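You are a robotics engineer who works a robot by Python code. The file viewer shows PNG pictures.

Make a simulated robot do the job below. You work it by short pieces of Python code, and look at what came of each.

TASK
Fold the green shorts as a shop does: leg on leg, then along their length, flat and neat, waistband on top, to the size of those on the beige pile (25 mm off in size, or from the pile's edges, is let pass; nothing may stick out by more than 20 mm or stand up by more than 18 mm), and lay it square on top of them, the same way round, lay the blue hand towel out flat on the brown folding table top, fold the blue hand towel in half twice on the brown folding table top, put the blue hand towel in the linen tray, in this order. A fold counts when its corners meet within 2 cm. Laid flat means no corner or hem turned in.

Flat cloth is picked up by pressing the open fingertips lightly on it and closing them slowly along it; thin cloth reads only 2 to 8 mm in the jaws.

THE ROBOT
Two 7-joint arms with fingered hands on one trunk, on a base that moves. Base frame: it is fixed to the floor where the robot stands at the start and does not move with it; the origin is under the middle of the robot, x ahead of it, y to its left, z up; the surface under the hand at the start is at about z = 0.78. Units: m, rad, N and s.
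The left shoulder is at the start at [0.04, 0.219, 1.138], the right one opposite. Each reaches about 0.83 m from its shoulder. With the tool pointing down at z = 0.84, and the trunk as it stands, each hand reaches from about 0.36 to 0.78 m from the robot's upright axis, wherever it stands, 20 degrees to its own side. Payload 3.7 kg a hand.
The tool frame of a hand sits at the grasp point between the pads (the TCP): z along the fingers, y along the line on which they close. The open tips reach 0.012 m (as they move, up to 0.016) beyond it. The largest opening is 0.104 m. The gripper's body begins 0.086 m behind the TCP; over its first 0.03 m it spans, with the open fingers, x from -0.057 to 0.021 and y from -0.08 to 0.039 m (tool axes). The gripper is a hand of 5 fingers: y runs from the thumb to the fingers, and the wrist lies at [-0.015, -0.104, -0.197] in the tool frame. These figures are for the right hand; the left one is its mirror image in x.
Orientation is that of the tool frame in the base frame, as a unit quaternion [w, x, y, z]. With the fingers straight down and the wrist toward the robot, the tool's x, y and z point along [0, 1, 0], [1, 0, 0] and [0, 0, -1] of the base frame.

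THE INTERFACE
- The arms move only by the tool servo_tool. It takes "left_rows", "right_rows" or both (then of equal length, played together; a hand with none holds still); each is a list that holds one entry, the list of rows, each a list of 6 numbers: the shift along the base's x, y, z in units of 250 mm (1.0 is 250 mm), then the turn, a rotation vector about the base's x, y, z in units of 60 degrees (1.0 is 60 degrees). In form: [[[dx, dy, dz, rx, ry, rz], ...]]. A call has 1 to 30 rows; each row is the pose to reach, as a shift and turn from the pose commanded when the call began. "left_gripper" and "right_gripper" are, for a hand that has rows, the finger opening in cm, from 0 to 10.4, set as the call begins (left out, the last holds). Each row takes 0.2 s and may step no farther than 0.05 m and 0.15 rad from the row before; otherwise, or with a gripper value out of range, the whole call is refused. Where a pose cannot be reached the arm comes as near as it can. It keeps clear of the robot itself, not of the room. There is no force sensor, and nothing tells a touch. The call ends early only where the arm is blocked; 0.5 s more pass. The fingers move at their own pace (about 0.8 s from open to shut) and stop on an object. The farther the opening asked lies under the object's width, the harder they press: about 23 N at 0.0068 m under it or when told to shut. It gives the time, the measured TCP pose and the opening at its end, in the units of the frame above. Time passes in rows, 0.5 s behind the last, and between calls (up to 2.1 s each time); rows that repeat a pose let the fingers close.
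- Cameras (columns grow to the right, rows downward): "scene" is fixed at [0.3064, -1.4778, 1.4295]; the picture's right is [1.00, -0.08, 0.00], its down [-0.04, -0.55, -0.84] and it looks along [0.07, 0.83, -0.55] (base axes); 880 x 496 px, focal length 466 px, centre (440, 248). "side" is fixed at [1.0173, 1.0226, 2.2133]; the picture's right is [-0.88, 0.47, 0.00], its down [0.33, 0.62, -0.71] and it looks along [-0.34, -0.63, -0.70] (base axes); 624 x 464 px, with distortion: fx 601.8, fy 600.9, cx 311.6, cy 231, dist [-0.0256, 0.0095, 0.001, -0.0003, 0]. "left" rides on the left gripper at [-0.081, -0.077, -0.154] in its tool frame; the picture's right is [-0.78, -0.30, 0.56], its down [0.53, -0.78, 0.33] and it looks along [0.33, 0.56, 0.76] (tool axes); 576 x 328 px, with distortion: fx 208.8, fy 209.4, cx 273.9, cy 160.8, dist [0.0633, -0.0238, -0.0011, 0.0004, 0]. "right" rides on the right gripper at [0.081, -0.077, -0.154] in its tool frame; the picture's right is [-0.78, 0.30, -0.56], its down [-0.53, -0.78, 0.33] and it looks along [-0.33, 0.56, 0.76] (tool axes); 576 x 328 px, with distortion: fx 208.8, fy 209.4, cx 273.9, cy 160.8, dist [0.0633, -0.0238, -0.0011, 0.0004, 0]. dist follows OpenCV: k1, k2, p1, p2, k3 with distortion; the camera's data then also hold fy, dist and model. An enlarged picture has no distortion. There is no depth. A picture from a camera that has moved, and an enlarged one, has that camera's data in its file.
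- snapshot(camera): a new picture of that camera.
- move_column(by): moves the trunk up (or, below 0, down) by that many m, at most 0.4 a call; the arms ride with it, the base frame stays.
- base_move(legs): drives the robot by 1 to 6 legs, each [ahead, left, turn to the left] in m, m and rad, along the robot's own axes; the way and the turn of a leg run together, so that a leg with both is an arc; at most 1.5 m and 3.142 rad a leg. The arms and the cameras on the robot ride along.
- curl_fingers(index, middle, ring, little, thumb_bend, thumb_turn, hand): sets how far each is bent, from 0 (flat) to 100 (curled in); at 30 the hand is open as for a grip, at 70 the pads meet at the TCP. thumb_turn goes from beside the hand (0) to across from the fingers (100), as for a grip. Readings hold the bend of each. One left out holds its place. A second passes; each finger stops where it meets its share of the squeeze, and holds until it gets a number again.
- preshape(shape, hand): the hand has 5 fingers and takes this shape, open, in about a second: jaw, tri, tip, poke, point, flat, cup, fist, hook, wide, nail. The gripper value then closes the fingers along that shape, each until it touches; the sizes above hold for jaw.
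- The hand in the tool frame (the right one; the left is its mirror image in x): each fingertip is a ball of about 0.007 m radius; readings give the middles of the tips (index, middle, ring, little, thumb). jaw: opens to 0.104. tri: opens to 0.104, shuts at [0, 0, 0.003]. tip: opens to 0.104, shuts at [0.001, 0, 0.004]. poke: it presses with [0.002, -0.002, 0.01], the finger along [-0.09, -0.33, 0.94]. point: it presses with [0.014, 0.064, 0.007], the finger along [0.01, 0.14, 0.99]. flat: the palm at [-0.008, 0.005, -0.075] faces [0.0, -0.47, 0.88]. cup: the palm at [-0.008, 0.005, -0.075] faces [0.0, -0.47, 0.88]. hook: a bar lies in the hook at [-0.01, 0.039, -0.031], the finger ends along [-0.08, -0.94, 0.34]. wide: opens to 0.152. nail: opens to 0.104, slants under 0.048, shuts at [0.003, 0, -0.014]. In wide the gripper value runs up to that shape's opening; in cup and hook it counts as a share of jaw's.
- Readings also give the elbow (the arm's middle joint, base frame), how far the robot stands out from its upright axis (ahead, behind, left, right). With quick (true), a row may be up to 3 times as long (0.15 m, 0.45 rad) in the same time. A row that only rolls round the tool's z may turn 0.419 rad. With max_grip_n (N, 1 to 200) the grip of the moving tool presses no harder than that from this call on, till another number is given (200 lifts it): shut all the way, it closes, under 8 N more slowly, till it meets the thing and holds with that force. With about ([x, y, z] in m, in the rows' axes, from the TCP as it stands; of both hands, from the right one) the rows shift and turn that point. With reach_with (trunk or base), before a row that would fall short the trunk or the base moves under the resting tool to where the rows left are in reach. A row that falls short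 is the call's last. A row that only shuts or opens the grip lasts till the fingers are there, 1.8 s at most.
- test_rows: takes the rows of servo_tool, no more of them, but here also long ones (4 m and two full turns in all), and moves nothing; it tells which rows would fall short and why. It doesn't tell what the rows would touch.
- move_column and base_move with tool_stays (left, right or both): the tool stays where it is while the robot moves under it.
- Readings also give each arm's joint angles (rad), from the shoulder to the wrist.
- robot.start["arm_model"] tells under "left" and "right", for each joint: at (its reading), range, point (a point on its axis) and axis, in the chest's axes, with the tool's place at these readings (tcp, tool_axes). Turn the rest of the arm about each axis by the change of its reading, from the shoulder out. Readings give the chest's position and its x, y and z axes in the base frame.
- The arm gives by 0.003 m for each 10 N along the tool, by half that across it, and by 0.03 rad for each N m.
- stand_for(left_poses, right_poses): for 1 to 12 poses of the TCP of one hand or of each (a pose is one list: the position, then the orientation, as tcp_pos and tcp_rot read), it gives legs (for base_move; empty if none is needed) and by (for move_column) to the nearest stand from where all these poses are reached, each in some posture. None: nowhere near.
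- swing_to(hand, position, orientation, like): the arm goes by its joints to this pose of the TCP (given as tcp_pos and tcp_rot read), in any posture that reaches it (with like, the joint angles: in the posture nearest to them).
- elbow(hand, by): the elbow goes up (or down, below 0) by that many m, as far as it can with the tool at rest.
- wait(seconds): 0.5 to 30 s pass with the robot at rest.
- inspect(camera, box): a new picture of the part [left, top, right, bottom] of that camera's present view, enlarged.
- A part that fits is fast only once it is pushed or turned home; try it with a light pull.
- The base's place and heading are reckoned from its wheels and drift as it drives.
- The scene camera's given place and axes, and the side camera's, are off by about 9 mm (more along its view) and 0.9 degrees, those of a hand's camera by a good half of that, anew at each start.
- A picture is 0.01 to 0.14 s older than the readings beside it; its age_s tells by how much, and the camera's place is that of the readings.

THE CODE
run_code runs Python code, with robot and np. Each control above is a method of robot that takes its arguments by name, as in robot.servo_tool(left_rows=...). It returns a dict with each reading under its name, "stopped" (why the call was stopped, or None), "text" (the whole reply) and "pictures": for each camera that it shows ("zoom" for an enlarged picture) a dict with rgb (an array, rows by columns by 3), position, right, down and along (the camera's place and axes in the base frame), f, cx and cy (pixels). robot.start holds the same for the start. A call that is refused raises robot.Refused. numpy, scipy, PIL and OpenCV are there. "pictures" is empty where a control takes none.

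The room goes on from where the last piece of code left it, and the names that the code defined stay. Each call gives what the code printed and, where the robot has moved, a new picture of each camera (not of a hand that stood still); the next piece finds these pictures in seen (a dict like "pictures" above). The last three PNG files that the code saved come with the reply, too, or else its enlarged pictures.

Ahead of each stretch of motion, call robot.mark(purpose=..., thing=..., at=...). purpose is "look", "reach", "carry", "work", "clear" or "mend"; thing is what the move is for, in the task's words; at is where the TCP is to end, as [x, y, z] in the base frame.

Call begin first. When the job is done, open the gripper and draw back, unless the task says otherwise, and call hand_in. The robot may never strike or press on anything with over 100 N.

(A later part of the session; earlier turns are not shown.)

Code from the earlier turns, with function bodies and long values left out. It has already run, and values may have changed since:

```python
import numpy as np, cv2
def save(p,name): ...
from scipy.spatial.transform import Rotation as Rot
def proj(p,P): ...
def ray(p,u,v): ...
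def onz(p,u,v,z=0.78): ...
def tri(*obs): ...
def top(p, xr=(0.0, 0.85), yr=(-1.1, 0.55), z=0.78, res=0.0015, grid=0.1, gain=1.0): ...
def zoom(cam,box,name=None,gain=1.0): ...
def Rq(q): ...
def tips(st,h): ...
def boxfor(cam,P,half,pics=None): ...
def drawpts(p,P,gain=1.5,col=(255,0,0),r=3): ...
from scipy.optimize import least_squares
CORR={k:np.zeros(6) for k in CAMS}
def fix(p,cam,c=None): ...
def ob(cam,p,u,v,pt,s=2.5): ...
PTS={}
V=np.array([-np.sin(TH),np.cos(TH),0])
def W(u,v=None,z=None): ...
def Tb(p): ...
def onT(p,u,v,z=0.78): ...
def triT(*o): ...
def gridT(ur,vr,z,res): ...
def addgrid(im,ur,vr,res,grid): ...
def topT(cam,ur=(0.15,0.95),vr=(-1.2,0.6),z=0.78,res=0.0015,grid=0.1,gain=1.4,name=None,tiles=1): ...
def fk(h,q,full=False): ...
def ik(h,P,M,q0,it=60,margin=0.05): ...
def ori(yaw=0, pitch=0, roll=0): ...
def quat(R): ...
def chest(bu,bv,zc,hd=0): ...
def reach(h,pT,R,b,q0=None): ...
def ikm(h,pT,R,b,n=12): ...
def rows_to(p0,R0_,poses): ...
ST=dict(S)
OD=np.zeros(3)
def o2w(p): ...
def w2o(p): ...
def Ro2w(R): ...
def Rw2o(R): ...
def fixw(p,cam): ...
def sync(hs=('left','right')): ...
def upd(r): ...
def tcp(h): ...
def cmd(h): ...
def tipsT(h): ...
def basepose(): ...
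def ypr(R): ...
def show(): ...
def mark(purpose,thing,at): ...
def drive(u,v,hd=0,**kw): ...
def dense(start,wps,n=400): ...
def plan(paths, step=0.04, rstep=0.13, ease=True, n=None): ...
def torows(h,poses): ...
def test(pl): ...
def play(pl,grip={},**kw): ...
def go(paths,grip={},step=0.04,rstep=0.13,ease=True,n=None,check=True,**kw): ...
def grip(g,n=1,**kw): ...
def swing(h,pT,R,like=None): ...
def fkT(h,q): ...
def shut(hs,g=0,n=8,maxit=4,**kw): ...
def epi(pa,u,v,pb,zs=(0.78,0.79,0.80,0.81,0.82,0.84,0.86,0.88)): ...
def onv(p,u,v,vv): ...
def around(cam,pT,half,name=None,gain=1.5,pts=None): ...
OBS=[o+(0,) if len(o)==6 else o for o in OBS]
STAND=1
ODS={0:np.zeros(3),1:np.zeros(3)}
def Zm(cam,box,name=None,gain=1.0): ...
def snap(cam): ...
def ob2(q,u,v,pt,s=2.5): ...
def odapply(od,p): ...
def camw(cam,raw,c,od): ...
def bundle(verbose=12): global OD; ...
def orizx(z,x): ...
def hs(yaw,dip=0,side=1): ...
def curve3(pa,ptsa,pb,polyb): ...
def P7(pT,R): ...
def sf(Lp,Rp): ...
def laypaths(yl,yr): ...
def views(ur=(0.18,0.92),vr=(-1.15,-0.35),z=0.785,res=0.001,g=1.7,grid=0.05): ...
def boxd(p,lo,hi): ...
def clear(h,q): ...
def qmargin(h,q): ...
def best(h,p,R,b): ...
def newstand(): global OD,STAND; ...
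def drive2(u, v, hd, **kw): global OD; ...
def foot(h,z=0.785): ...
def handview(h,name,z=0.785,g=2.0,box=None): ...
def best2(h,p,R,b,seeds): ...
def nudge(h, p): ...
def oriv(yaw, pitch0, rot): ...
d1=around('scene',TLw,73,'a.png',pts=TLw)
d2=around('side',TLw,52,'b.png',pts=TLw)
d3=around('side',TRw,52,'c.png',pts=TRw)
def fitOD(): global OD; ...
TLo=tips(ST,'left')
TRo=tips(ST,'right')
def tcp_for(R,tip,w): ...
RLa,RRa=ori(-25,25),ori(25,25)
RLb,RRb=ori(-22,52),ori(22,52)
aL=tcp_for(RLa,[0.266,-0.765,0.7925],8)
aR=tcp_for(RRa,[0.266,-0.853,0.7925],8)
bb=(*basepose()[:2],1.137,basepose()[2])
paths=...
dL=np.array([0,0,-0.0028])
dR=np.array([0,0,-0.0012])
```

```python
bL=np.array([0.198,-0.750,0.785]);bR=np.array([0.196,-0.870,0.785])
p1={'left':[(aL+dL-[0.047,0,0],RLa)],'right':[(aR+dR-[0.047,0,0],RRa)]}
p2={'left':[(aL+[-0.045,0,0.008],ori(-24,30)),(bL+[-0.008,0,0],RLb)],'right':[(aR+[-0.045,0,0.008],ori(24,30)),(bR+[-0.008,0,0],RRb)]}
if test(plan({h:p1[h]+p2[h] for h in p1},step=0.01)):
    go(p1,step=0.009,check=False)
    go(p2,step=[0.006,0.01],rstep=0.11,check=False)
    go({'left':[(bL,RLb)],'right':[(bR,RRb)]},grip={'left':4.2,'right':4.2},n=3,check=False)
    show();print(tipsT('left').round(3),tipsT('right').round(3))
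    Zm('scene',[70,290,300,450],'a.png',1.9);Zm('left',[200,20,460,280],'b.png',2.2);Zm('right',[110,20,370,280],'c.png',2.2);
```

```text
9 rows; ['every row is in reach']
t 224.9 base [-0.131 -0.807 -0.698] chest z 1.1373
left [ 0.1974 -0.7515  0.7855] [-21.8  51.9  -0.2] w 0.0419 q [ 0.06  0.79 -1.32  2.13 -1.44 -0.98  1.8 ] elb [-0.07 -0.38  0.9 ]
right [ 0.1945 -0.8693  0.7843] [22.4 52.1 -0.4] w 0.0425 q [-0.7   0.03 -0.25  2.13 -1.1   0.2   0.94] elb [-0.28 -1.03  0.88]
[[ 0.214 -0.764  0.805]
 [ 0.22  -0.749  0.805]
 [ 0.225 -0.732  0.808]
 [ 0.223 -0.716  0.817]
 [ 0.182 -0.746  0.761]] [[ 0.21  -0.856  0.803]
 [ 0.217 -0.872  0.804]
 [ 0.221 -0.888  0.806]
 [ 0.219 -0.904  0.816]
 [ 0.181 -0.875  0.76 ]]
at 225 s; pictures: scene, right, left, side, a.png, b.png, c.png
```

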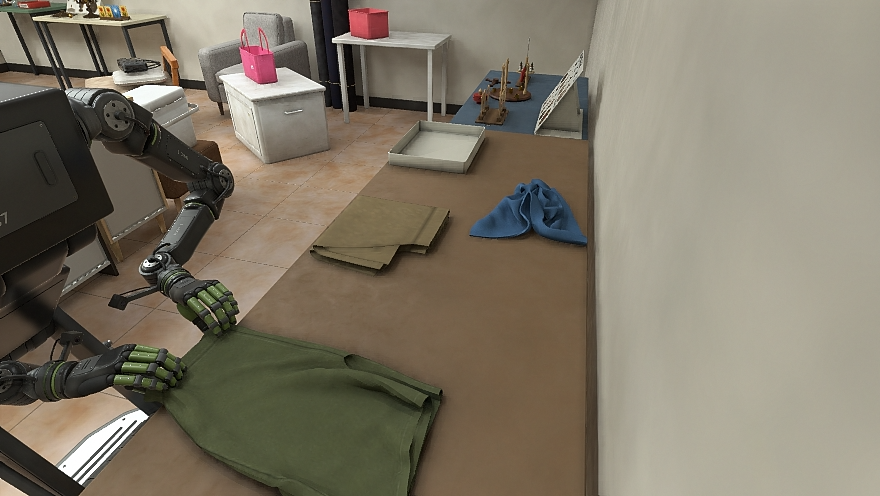

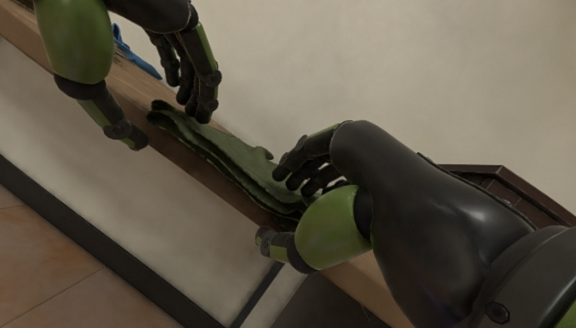

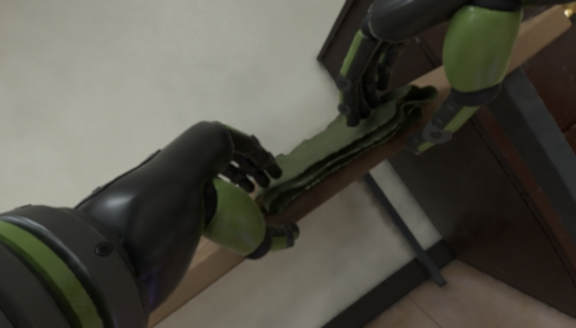

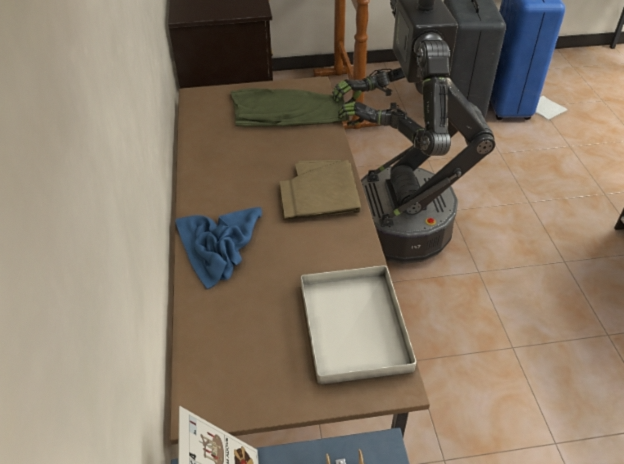

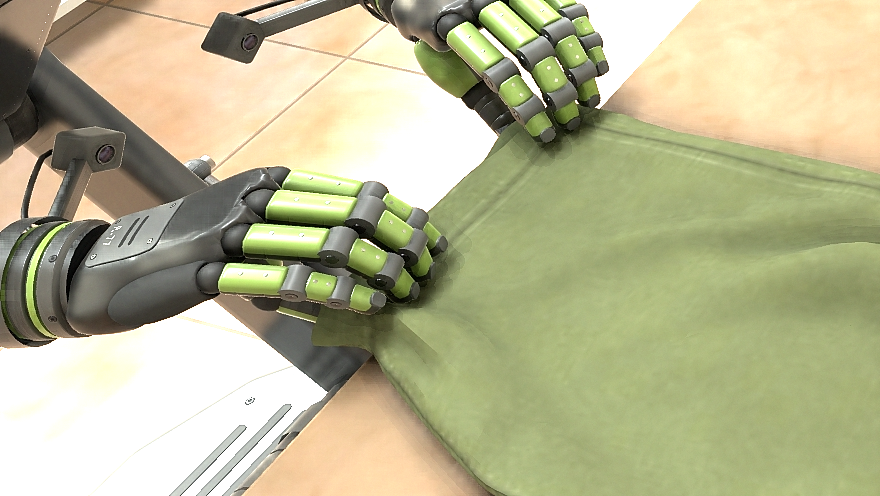

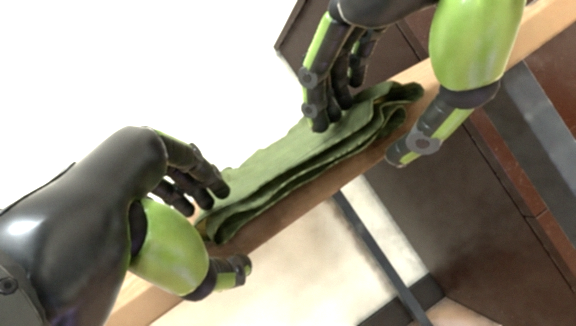

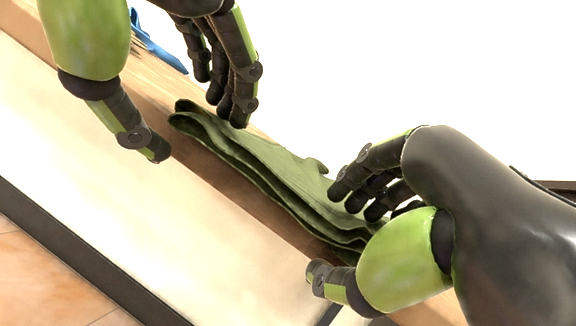

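```python
sa=Zm('scene',[70,290,300,450]);sb=Zm('right',[110,20,370,280]);sc_=Zm('left',[200,20,460,280])
print('outer rim',triT((sb,183,100),(sc_,198,222)),'inner',triT((sb,170,120),(sc_,220,241)))
print('right end',triT((sa,312,340),(sc_,422,93)))
bL2=bL+[0.004,0,0.001];bR2=bR+[0.003,0,0.0]
play({'left':[(bL2,RLb)]*8,'right':[(bR2,RRb)]*8},grip={'left':0,'right':0})
print(ST['left_width'],ST['right_width'],ST['left_fingertips'],ST['right_fingertips'])
Zm('left',[200,20,460,280],'b.png',2.2);Zm('right',[110,20,370,280],'c.png',2.2);
```

```text
outer rim (array([ 0.1871, -0.7383,  0.7968]), [0.0011, 0.0011]) inner (array([ 0.1795, -0.7438,  0.7809]), [0.0003, 0.0003])
right end (array([ 0.1776, -0.9115,  0.7832]), [0.0028, 0.0028])
0.0 0.0 [[-0.0058, 0.009, 0.0062], [0.0119, 0.0107, 0.0045], [0.0279, 0.0027, 0.0003], [0.0424, 0.0025, -0.0126], [-0.0008, -0.0095, 0.0045]] [[0.006, 0.0055, 0.0053], [-0.0123, 0.0073, 0.0061], [-0.0288, 0.0045, 0.0023], [-0.0426, 0.0027, -0.0119], [-0.0002, -0.0152, 0.0048]]
at 227 s; pictures: scene, right, left, side, b.png, c.png
```

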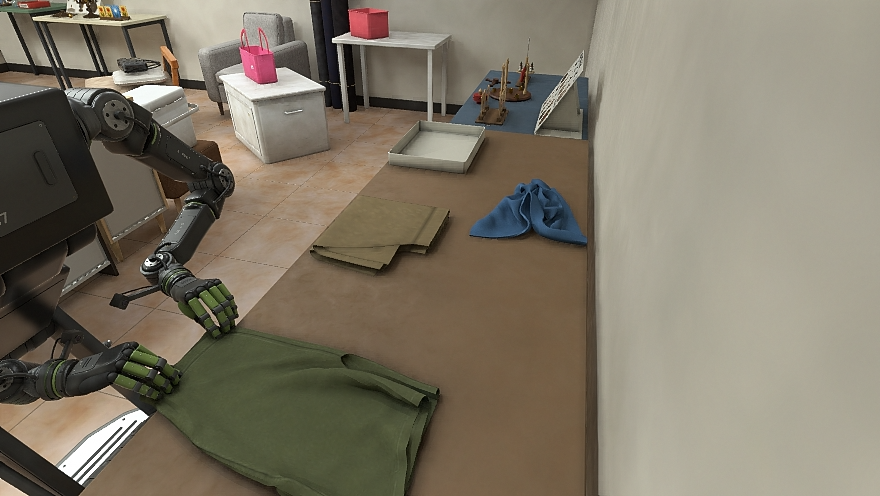

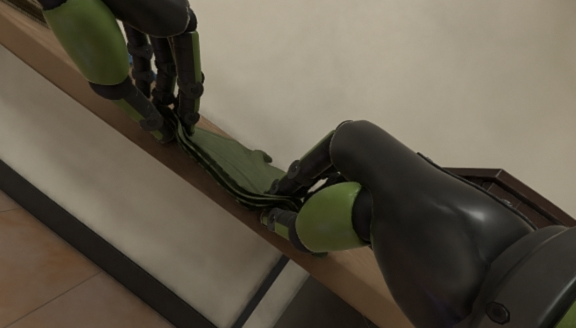

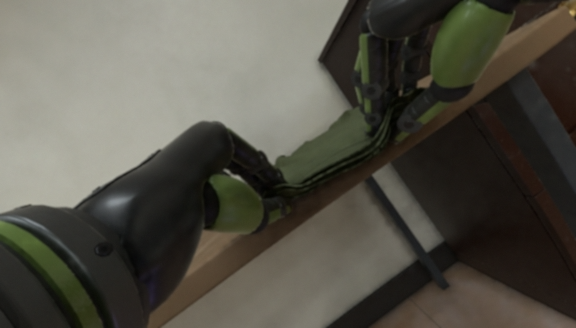

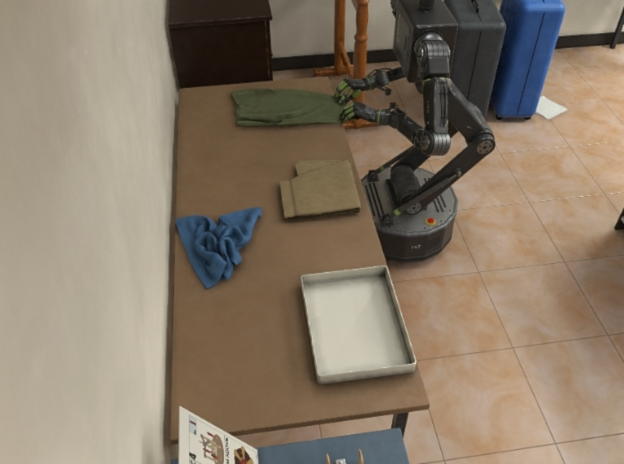

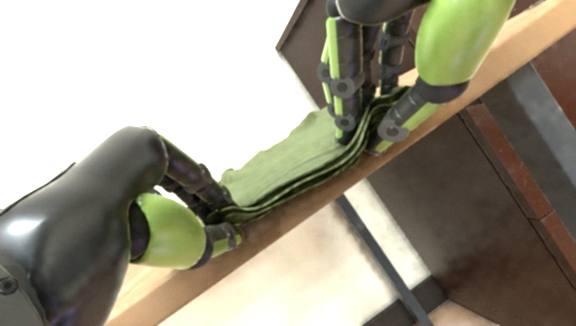

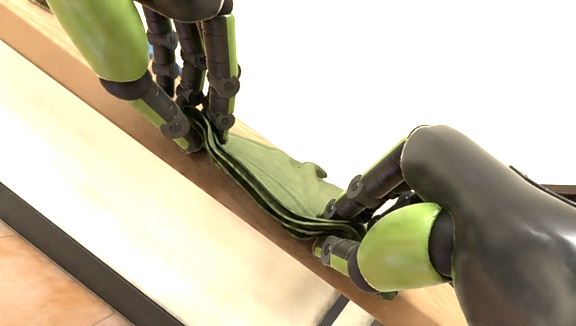

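```python
def Rw(h,rot): return Rot.from_rotvec(-V*np.radians(rot))*(RLb if h=='left' else RRb)
def both(seq,dl=None,dr=None):
    dl=DL if dl is None else dl;dr=DR if dr is None else dr
    return {'left':[(np.array([u,v,z])+dl,Rw('left',r)) for u,v,z,r in seq],'right':[(np.array([u,v,z])+dr,Rw('right',r)) for u,v,z,r in seq]}
DL=np.array([0.0015,0.0605,0]);DR=np.array([-0.0015,-0.0605,0])
mark('work','green shorts',[0.475,-0.875,0.82])
go(both([(0.195,-0.81,0.80,0),(0.195,-0.81,0.83,-6)]),step=0.015)
drive2(-0.265,-0.807,0);show()
vm=(tcp('left')[1]+tcp('right')[1])/2
pl=plan(both([(0.085,-0.81,0.92,-22),(0.11,-0.81,1.0,-36)]),step=0.028);test(pl)
Zm('scene',[0,250,450,496],'a.png',1.7);
```

```text
5 rows; ['every row is in reach']
t 230.7 base [-0.27  -0.811  0.047] chest z 1.1359
left [ 0.0548 -0.747   0.8303] [-18.7  46.6  -3.4] w 0.0 q [ 0.09  0.84 -1.28  2.36 -1.14 -1.    1.54] elb [-0.21 -0.37  0.91]
right [ 0.0534 -0.8646  0.8273] [20.4 46.5  3. ] w 0.0 q [-0.5   0.46 -0.59  2.35 -0.94 -0.41  1.03] elb [-0.35 -1.16  0.88]
8 rows; ['left hand would fall short: row 3, 4, 5, 6, 7, 8 (row 3: joint 4 at its end (1 is at the shoulder); short by 0.023 m and 0.07 rad; the last pose is in reach with the trunk moved by -0.1 m; with reach_with the robot looks for a place from which the rows are in reach)', 'right hand would fall short: row 3, 4, 5, 6, 7, 8 (row 3: joint 4 at its end (1 is at the shoulder); short by 0.024 m and 0.07 rad; the last pose is in reach with the trunk moved by -0.1 m; with reach_with the robot looks for a place from which the rows are in reach)']
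at 231 s; pictures: scene, right, left, side, a.png
```

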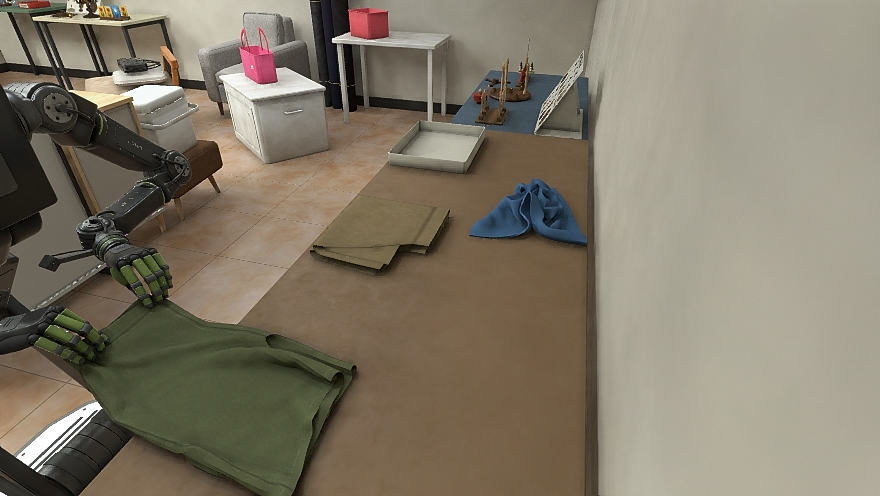

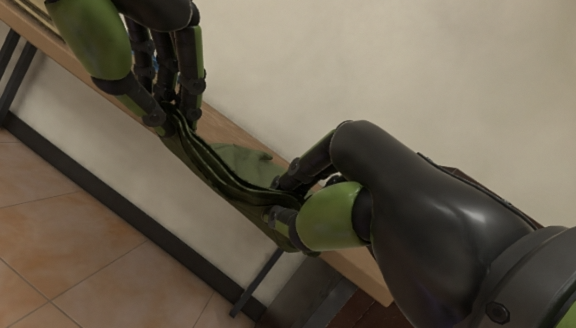

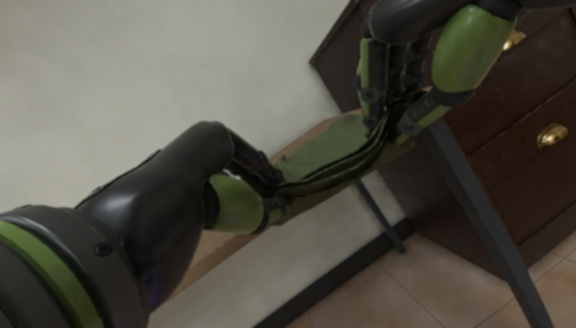

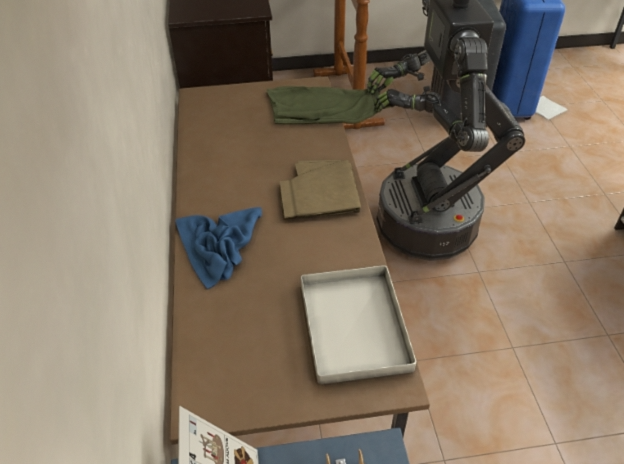

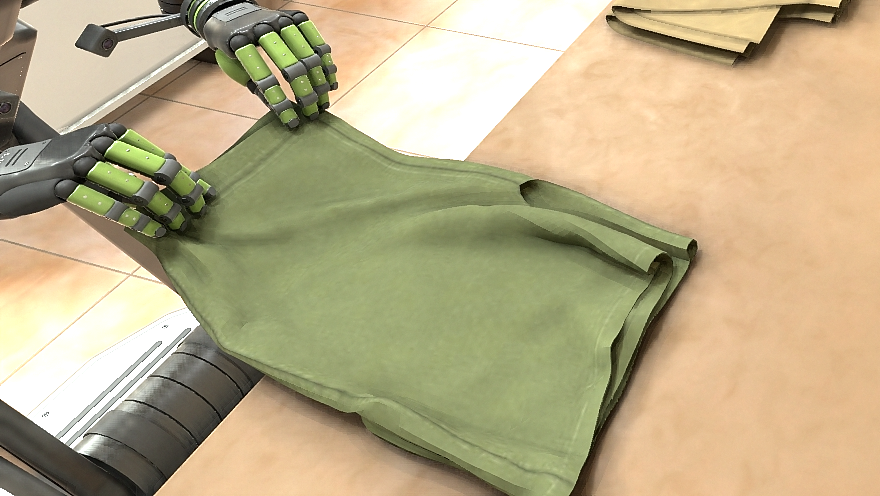

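```python
for seq in ([(0.08,-0.808,0.86,-32),(0.112,-0.808,0.935,-48),(0.125,-0.808,1.0,-52)],[(0.09,-0.808,0.855,-32),(0.125,-0.808,0.935,-50),(0.135,-0.808,1.0,-54)]):
    pl=plan(both(seq),step=0.025,rstep=0.11)
    if test(pl): play(pl);break
show()
topT('side',ur=(0.1,0.60),vr=(-1.1,-0.6),z=0.788,res=0.0007,grid=0.05,name='b.png',gain=1.7)
Zm('scene',[0,150,450,496],'a.png',1.7);
TLw=tipsT('left');d1=around('scene',TLw,73,'c.png',pts=TLw);print(proj(d1,W(TLw)).round())
```

```text
12 rows; ['left hand would fall short: row 5, 6, 7, 8, 9, 10, 11, 12 (row 5: joint 4 at its end (1 is at the shoulder); short by 0.013 m and 0.105 rad; another posture of the arm reaches the last pose; with reach_with the robot looks for a place from which the rows are in reach)', 'right hand would fall short: row 5, 6, 7, 8, 9, 10, 11, 12 (row 5: joint 4 at its end (1 is at the shoulder); short by 0.013 m and 0.105 rad; another posture of the arm reaches the last pose; with reach_with the robot looks for a place from which the rows are in reach)']
12 rows; ['every row is in reach']
t 233.6 base [-0.27  -0.811  0.047] chest z 1.1361
left [ 0.1384 -0.7458  1.0009] [-13.6  -0.2 -17.6] w 0.0 q [ 1.08  0.66 -0.81  2.28  1.04 -1.62  1.17] elb [ 0.01 -0.41  1.03]
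right [ 0.1355 -0.8683  1.0007] [13.4 -0.3 17.7] w 0.0 q [ 0.89  0.44 -0.57  2.29  0.9  -1.87  1.02] elb [ 0.01 -1.15  0.97]
[[383. 285.]
 [446. 271.]
 [476. 243.]
 [532. 191.]
 [370. 263.]]
at 234 s; pictures: scene, right, left, side, b.png, a.png, c.png
```

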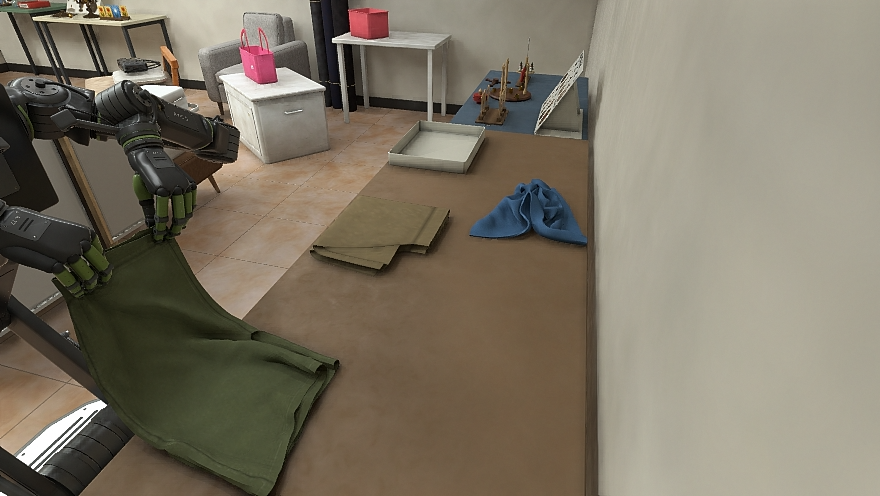

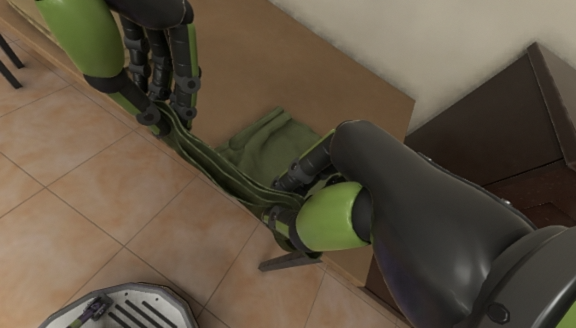

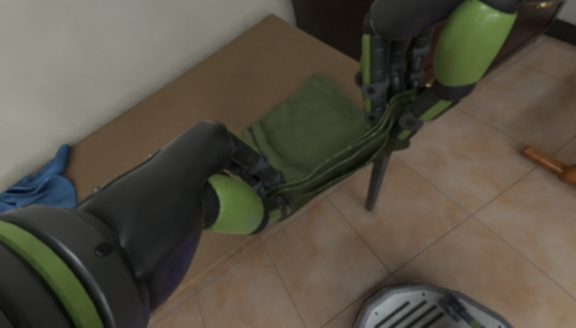

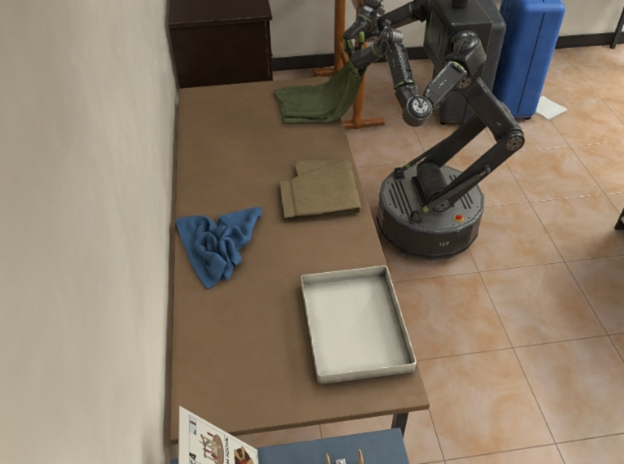

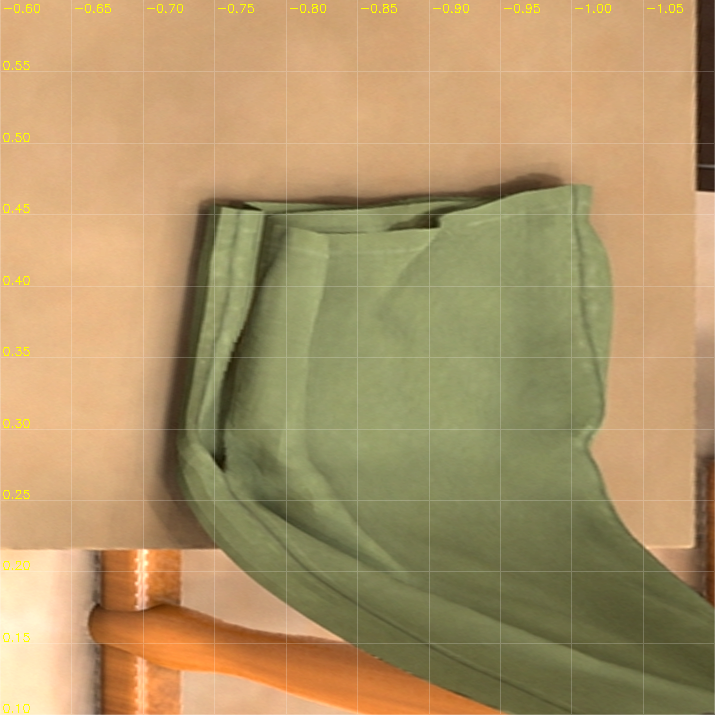

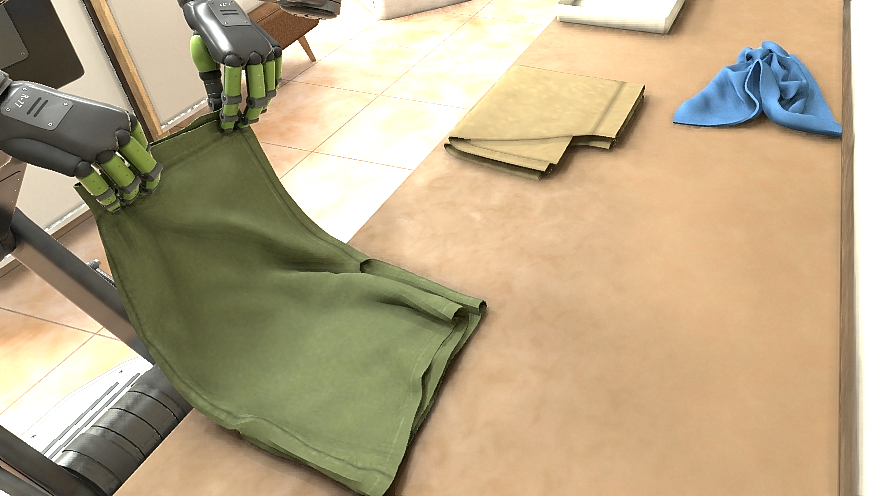

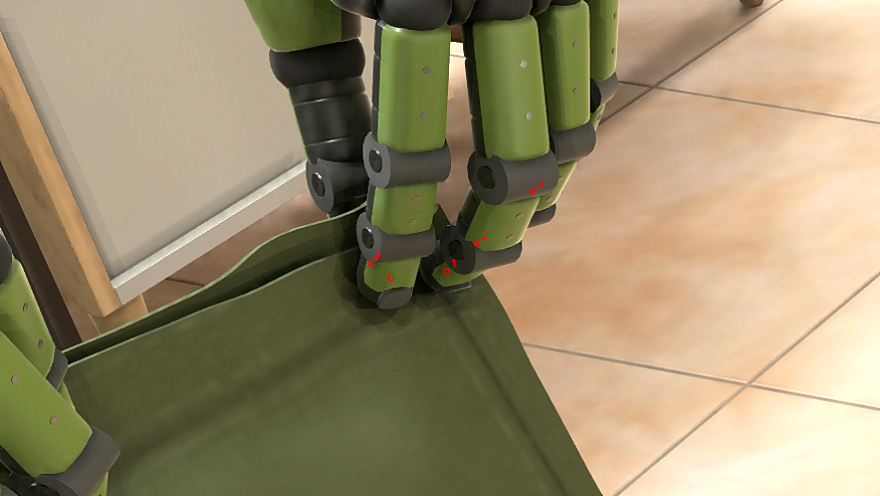

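```python
go(both([(0.225,-0.808,1.018,-56)]),step=0.028)
drive2(-0.145,-0.811,0);show()
pl=plan(both([(0.42,-0.812,0.945,-66),(0.50,-0.813,0.838,-72)]),step=0.028);test(pl)
```

```text
5 rows; ['every row is in reach']
t 237.3 base [-0.141 -0.809 -0.068] chest z 1.1376
left [ 0.3541 -0.7479  1.0178] [-13.5  -2.  -18.1] w 0.0 q [ 1.18  0.56 -0.82  1.9   1.07 -1.56  0.94] elb [ 0.16 -0.44  1.04]
right [ 0.3523 -0.8701  1.0167] [13.2 -2.  18.3] w 0.0 q [ 1.07  0.45 -0.67  1.91  0.97 -1.68  0.88] elb [ 0.16 -1.16  1.01]
10 rows; ['every row is in reach']
at 238 s; pictures: scene, right, left, side
```

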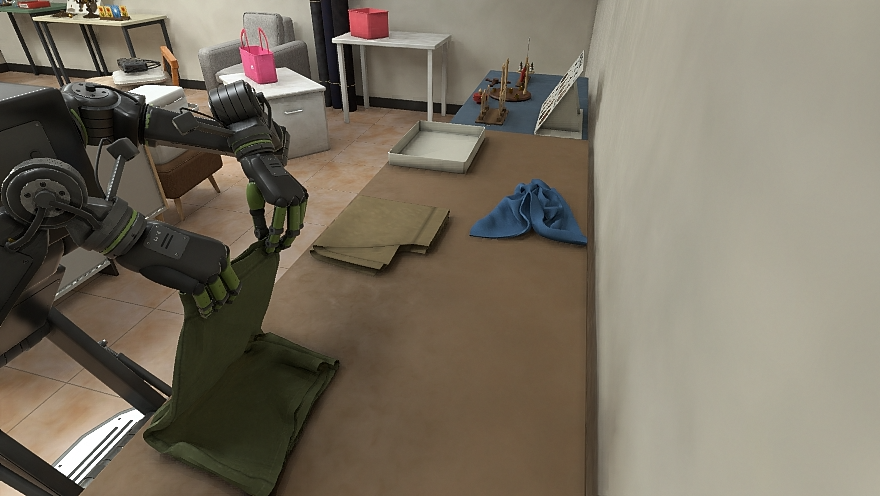

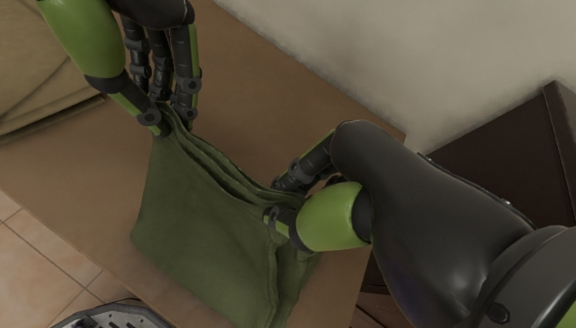

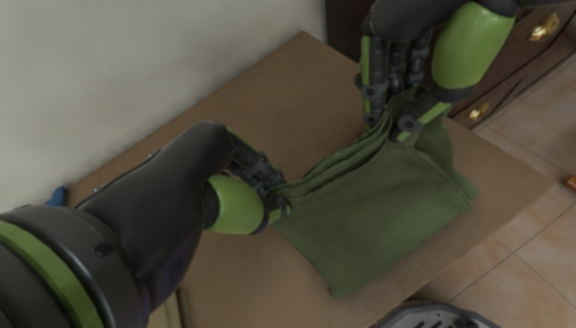

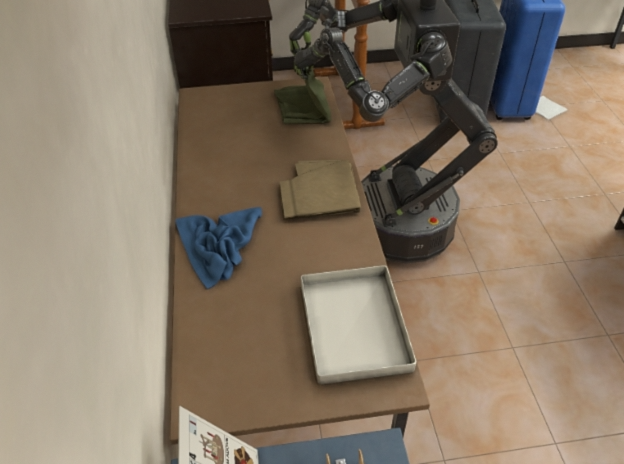

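```python
play(pl);show()
topT('side',ur=(0.18,0.62),vr=(-1.1,-0.64),z=0.805,res=0.0007,grid=0.05,name='b.png',gain=1.7)
Zm('scene',[120,290,420,496],'a.png',1.8);
save(np.hstack([topT(c,ur=(0.18,0.62),vr=(-1.1,-0.64),z=0.805,res=0.0009,grid=0.05,gain=1.9) for c in('left','right')]),'c.png')
```

```text
t 240.8 base [-0.141 -0.809 -0.068] chest z 1.1369
left [ 0.5024 -0.7532  0.835 ] [-14.1 -17.6 -21.9] w 0.0 q [ 1.2   0.14 -0.89  0.67  1.13 -1.23  0.28] elb [ 0.2  -0.57  1.04]
right [ 0.4965 -0.8745  0.8394] [ 13.8 -17.2  21.8] w 0.0 q [ 1.14  0.15 -0.75  0.76  0.99 -1.3   0.29] elb [ 0.19 -1.06  1.02]
at 241 s; pictures: scene, right, left, side, b.png, a.png, c.png
```

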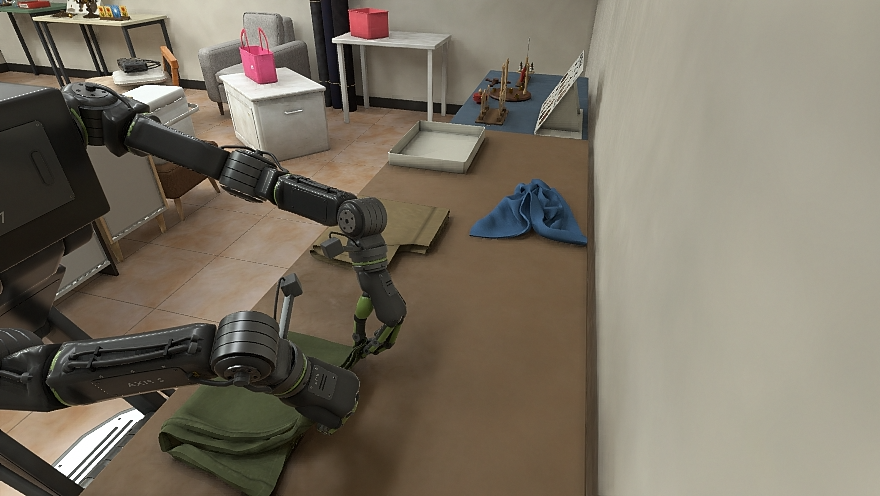

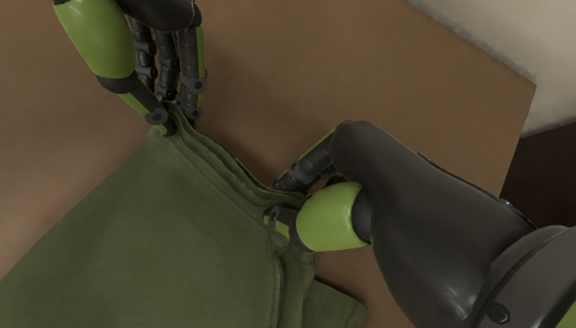

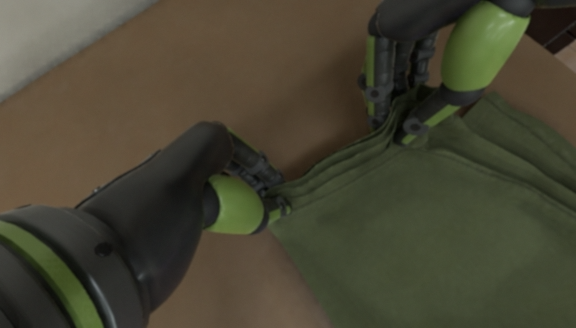

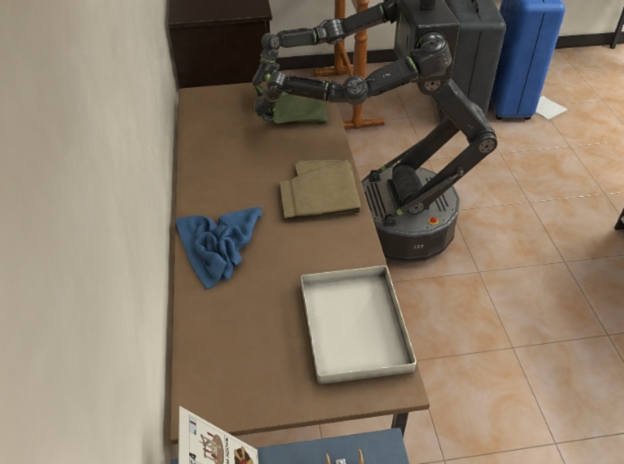

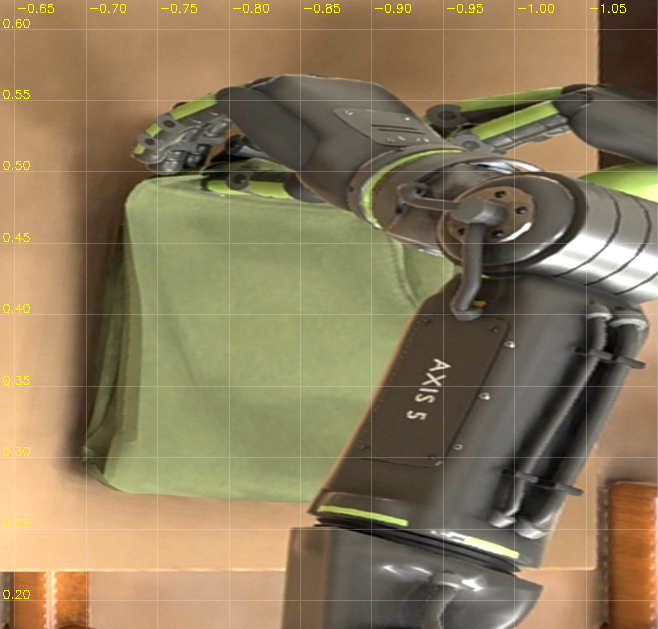

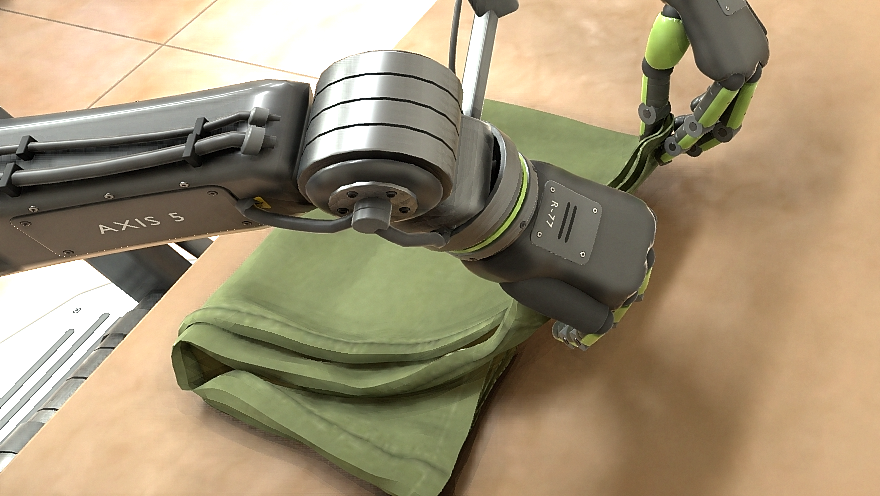

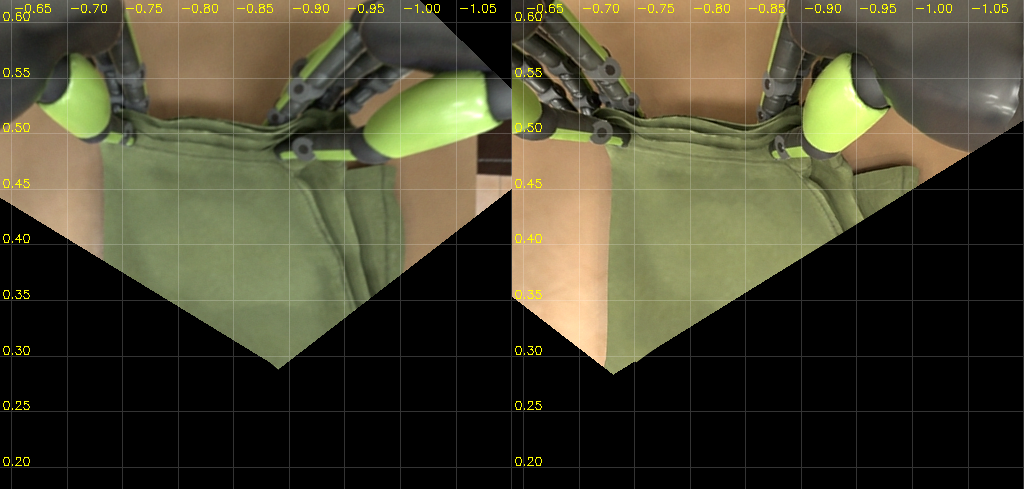

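```python
p1=both([(0.518,-0.812,0.809,-72)],dl=np.array([-0.002,0.0605,0.002]),dr=np.array([0.003,-0.0605,0]))
p2=both([(0.543,-0.812,0.813,-64),(0.565,-0.812,0.835,-56),(0.52,-0.812,0.93,-48)],dl=np.array([-0.002,0.0605,0.002]),dr=np.array([0.003,-0.0605,0]))
if test(plan({h:p1[h]+p2[h] for h in p1})):
    go(p1,step=0.012,check=False)
    mark('clear','green shorts',[0.52,-0.872,0.93])
    grip({'left':2.6,'right':2.6},n=2)
    go(p2,step=[0.012,0.016,0.035],rstep=0.1,check=False);show()
    topT('side',ur=(0.18,0.62),vr=(-1.1,-0.64),z=0.805,res=0.0007,grid=0.05,name='b.png',gain=1.7)
    Zm('scene',[120,290,420,496],'a.png',1.8);
    save(np.hstack([topT(c,ur=(0.18,0.62),vr=(-1.1,-0.64),z=0.805,res=0.0009,grid=0.05,gain=1.9) for c in('left','right')]),'c.png')
```

```text
8 rows; ['every row is in reach']
t 246.3 base [-0.141 -0.809 -0.068] chest z 1.137
left [ 0.5178 -0.7515  0.9315] [-13.2   5.4 -16.5] w 0.026 q [ 1.19  0.39 -0.98  1.25  0.97 -1.06  0.56] elb [ 0.18 -0.49  1.04]
right [ 0.5219 -0.8704  0.9313] [13.4  5.9 16.3] w 0.0267 q [ 1.12  0.32 -0.83  1.23  0.88 -1.12  0.48] elb [ 0.18 -1.12  1.02]
at 246 s; pictures: scene, right, left, side, b.png, a.png, c.png
```

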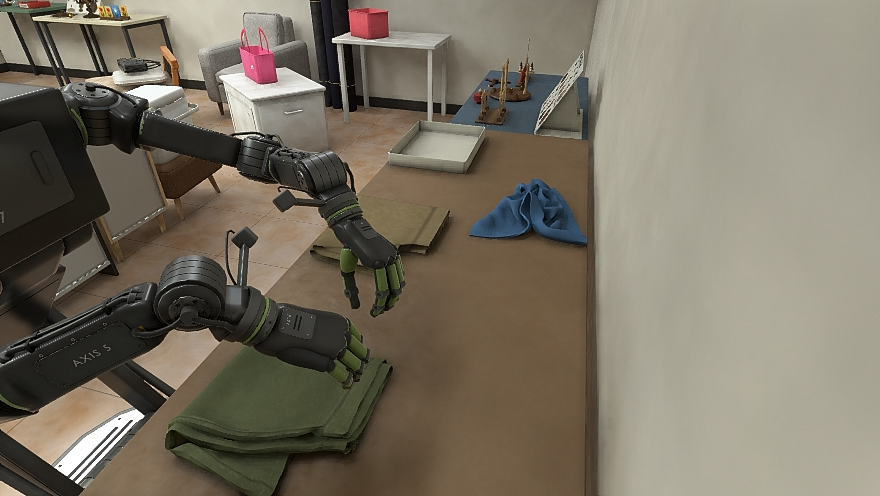

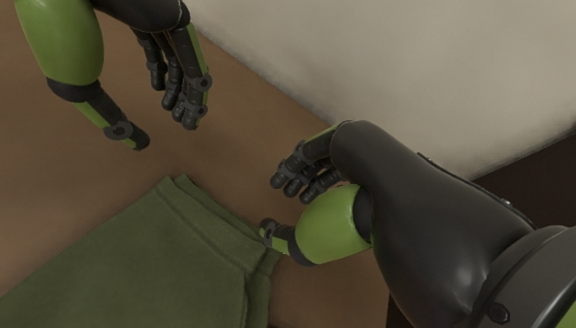

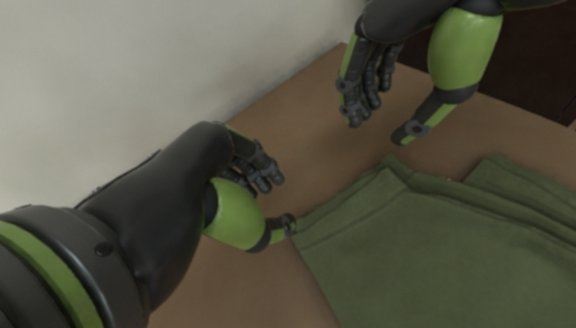

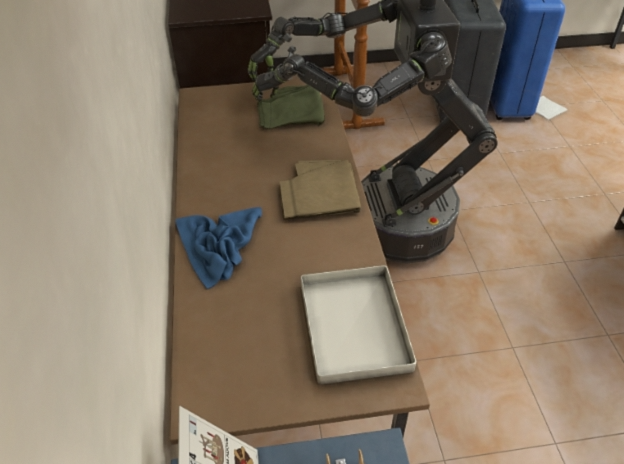

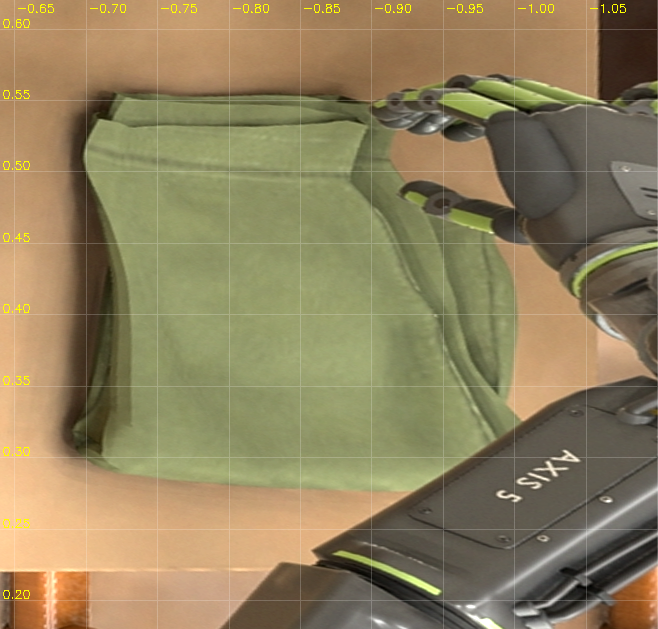

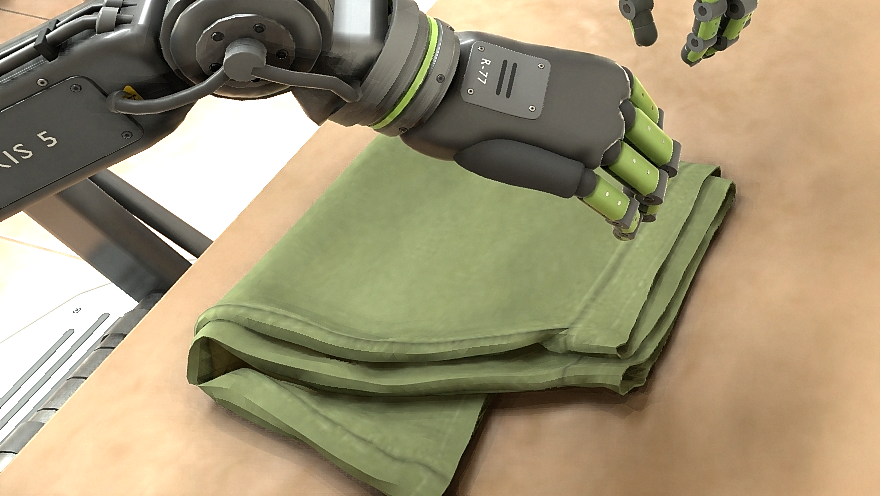

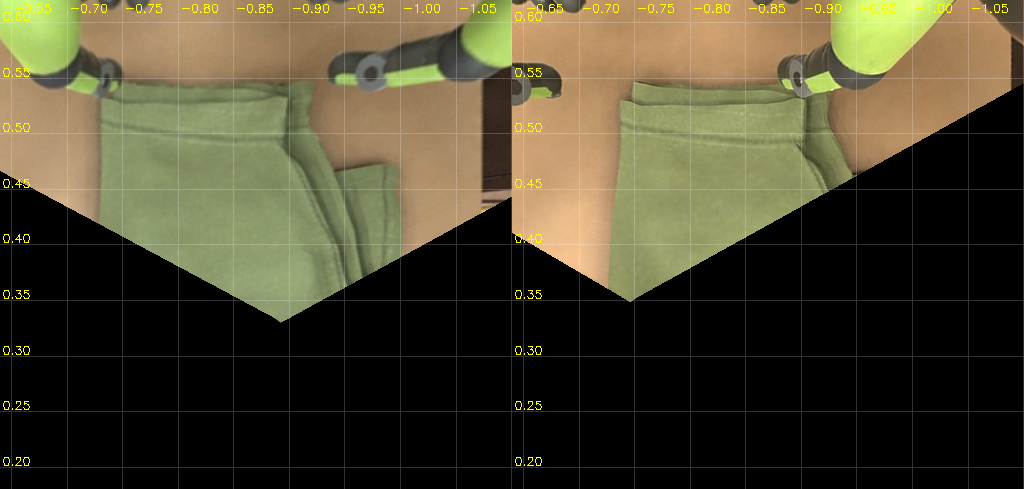

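```python
e1=Zm('scene',[150,395,296,496],'a.png',1.9);e2=Zm('side',[250,78,335,135],'b.png',1.8);e3=Zm('left',[280,130,576,328],'c.png',2.0)
```

```text
at 246 s; pictures: a.png, b.png, c.png
```

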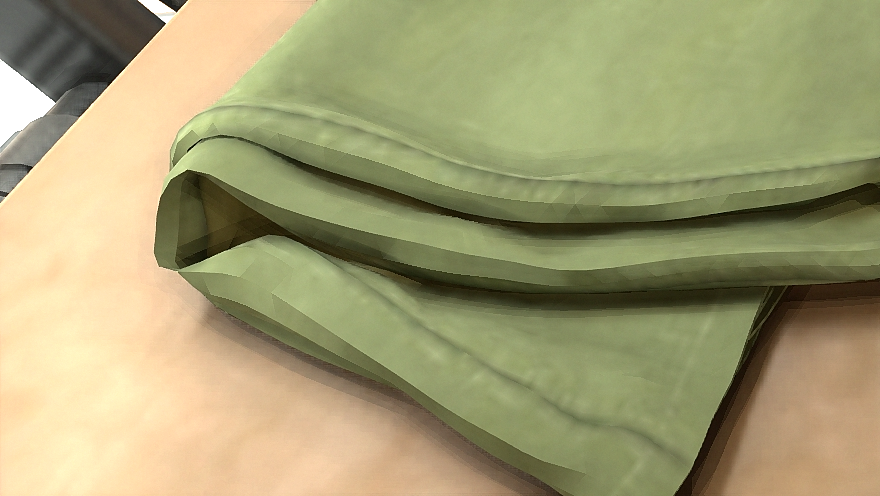

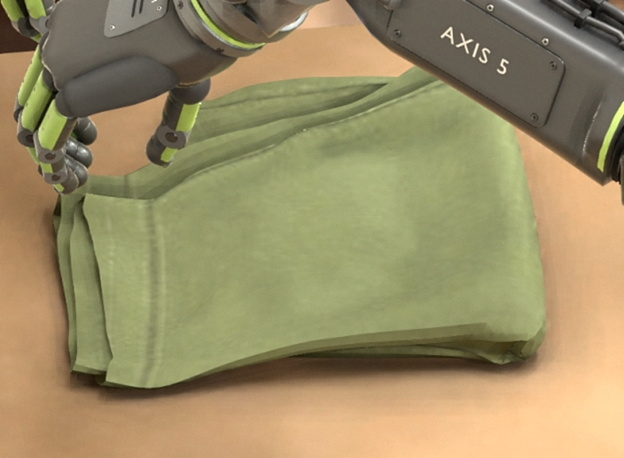

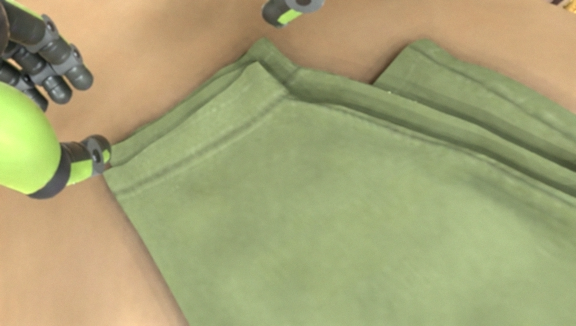

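```python
show()
views((0.15,0.70),(-1.12,-0.62),0.80,0.0007)
```

```text
t 246.3 base [-0.141 -0.809 -0.068] chest z 1.137
left [ 0.5178 -0.7515  0.9315] [-13.2   5.4 -16.5] w 0.026 q [ 1.19  0.39 -0.98  1.25  0.97 -1.06  0.56] elb [ 0.18 -0.49  1.04]
right [ 0.5219 -0.8704  0.9313] [13.4  5.9 16.3] w 0.0267 q [ 1.12  0.32 -0.83  1.23  0.88 -1.12  0.48] elb [ 0.18 -1.12  1.02]
at 246 s; pictures: a.png, b.png
```

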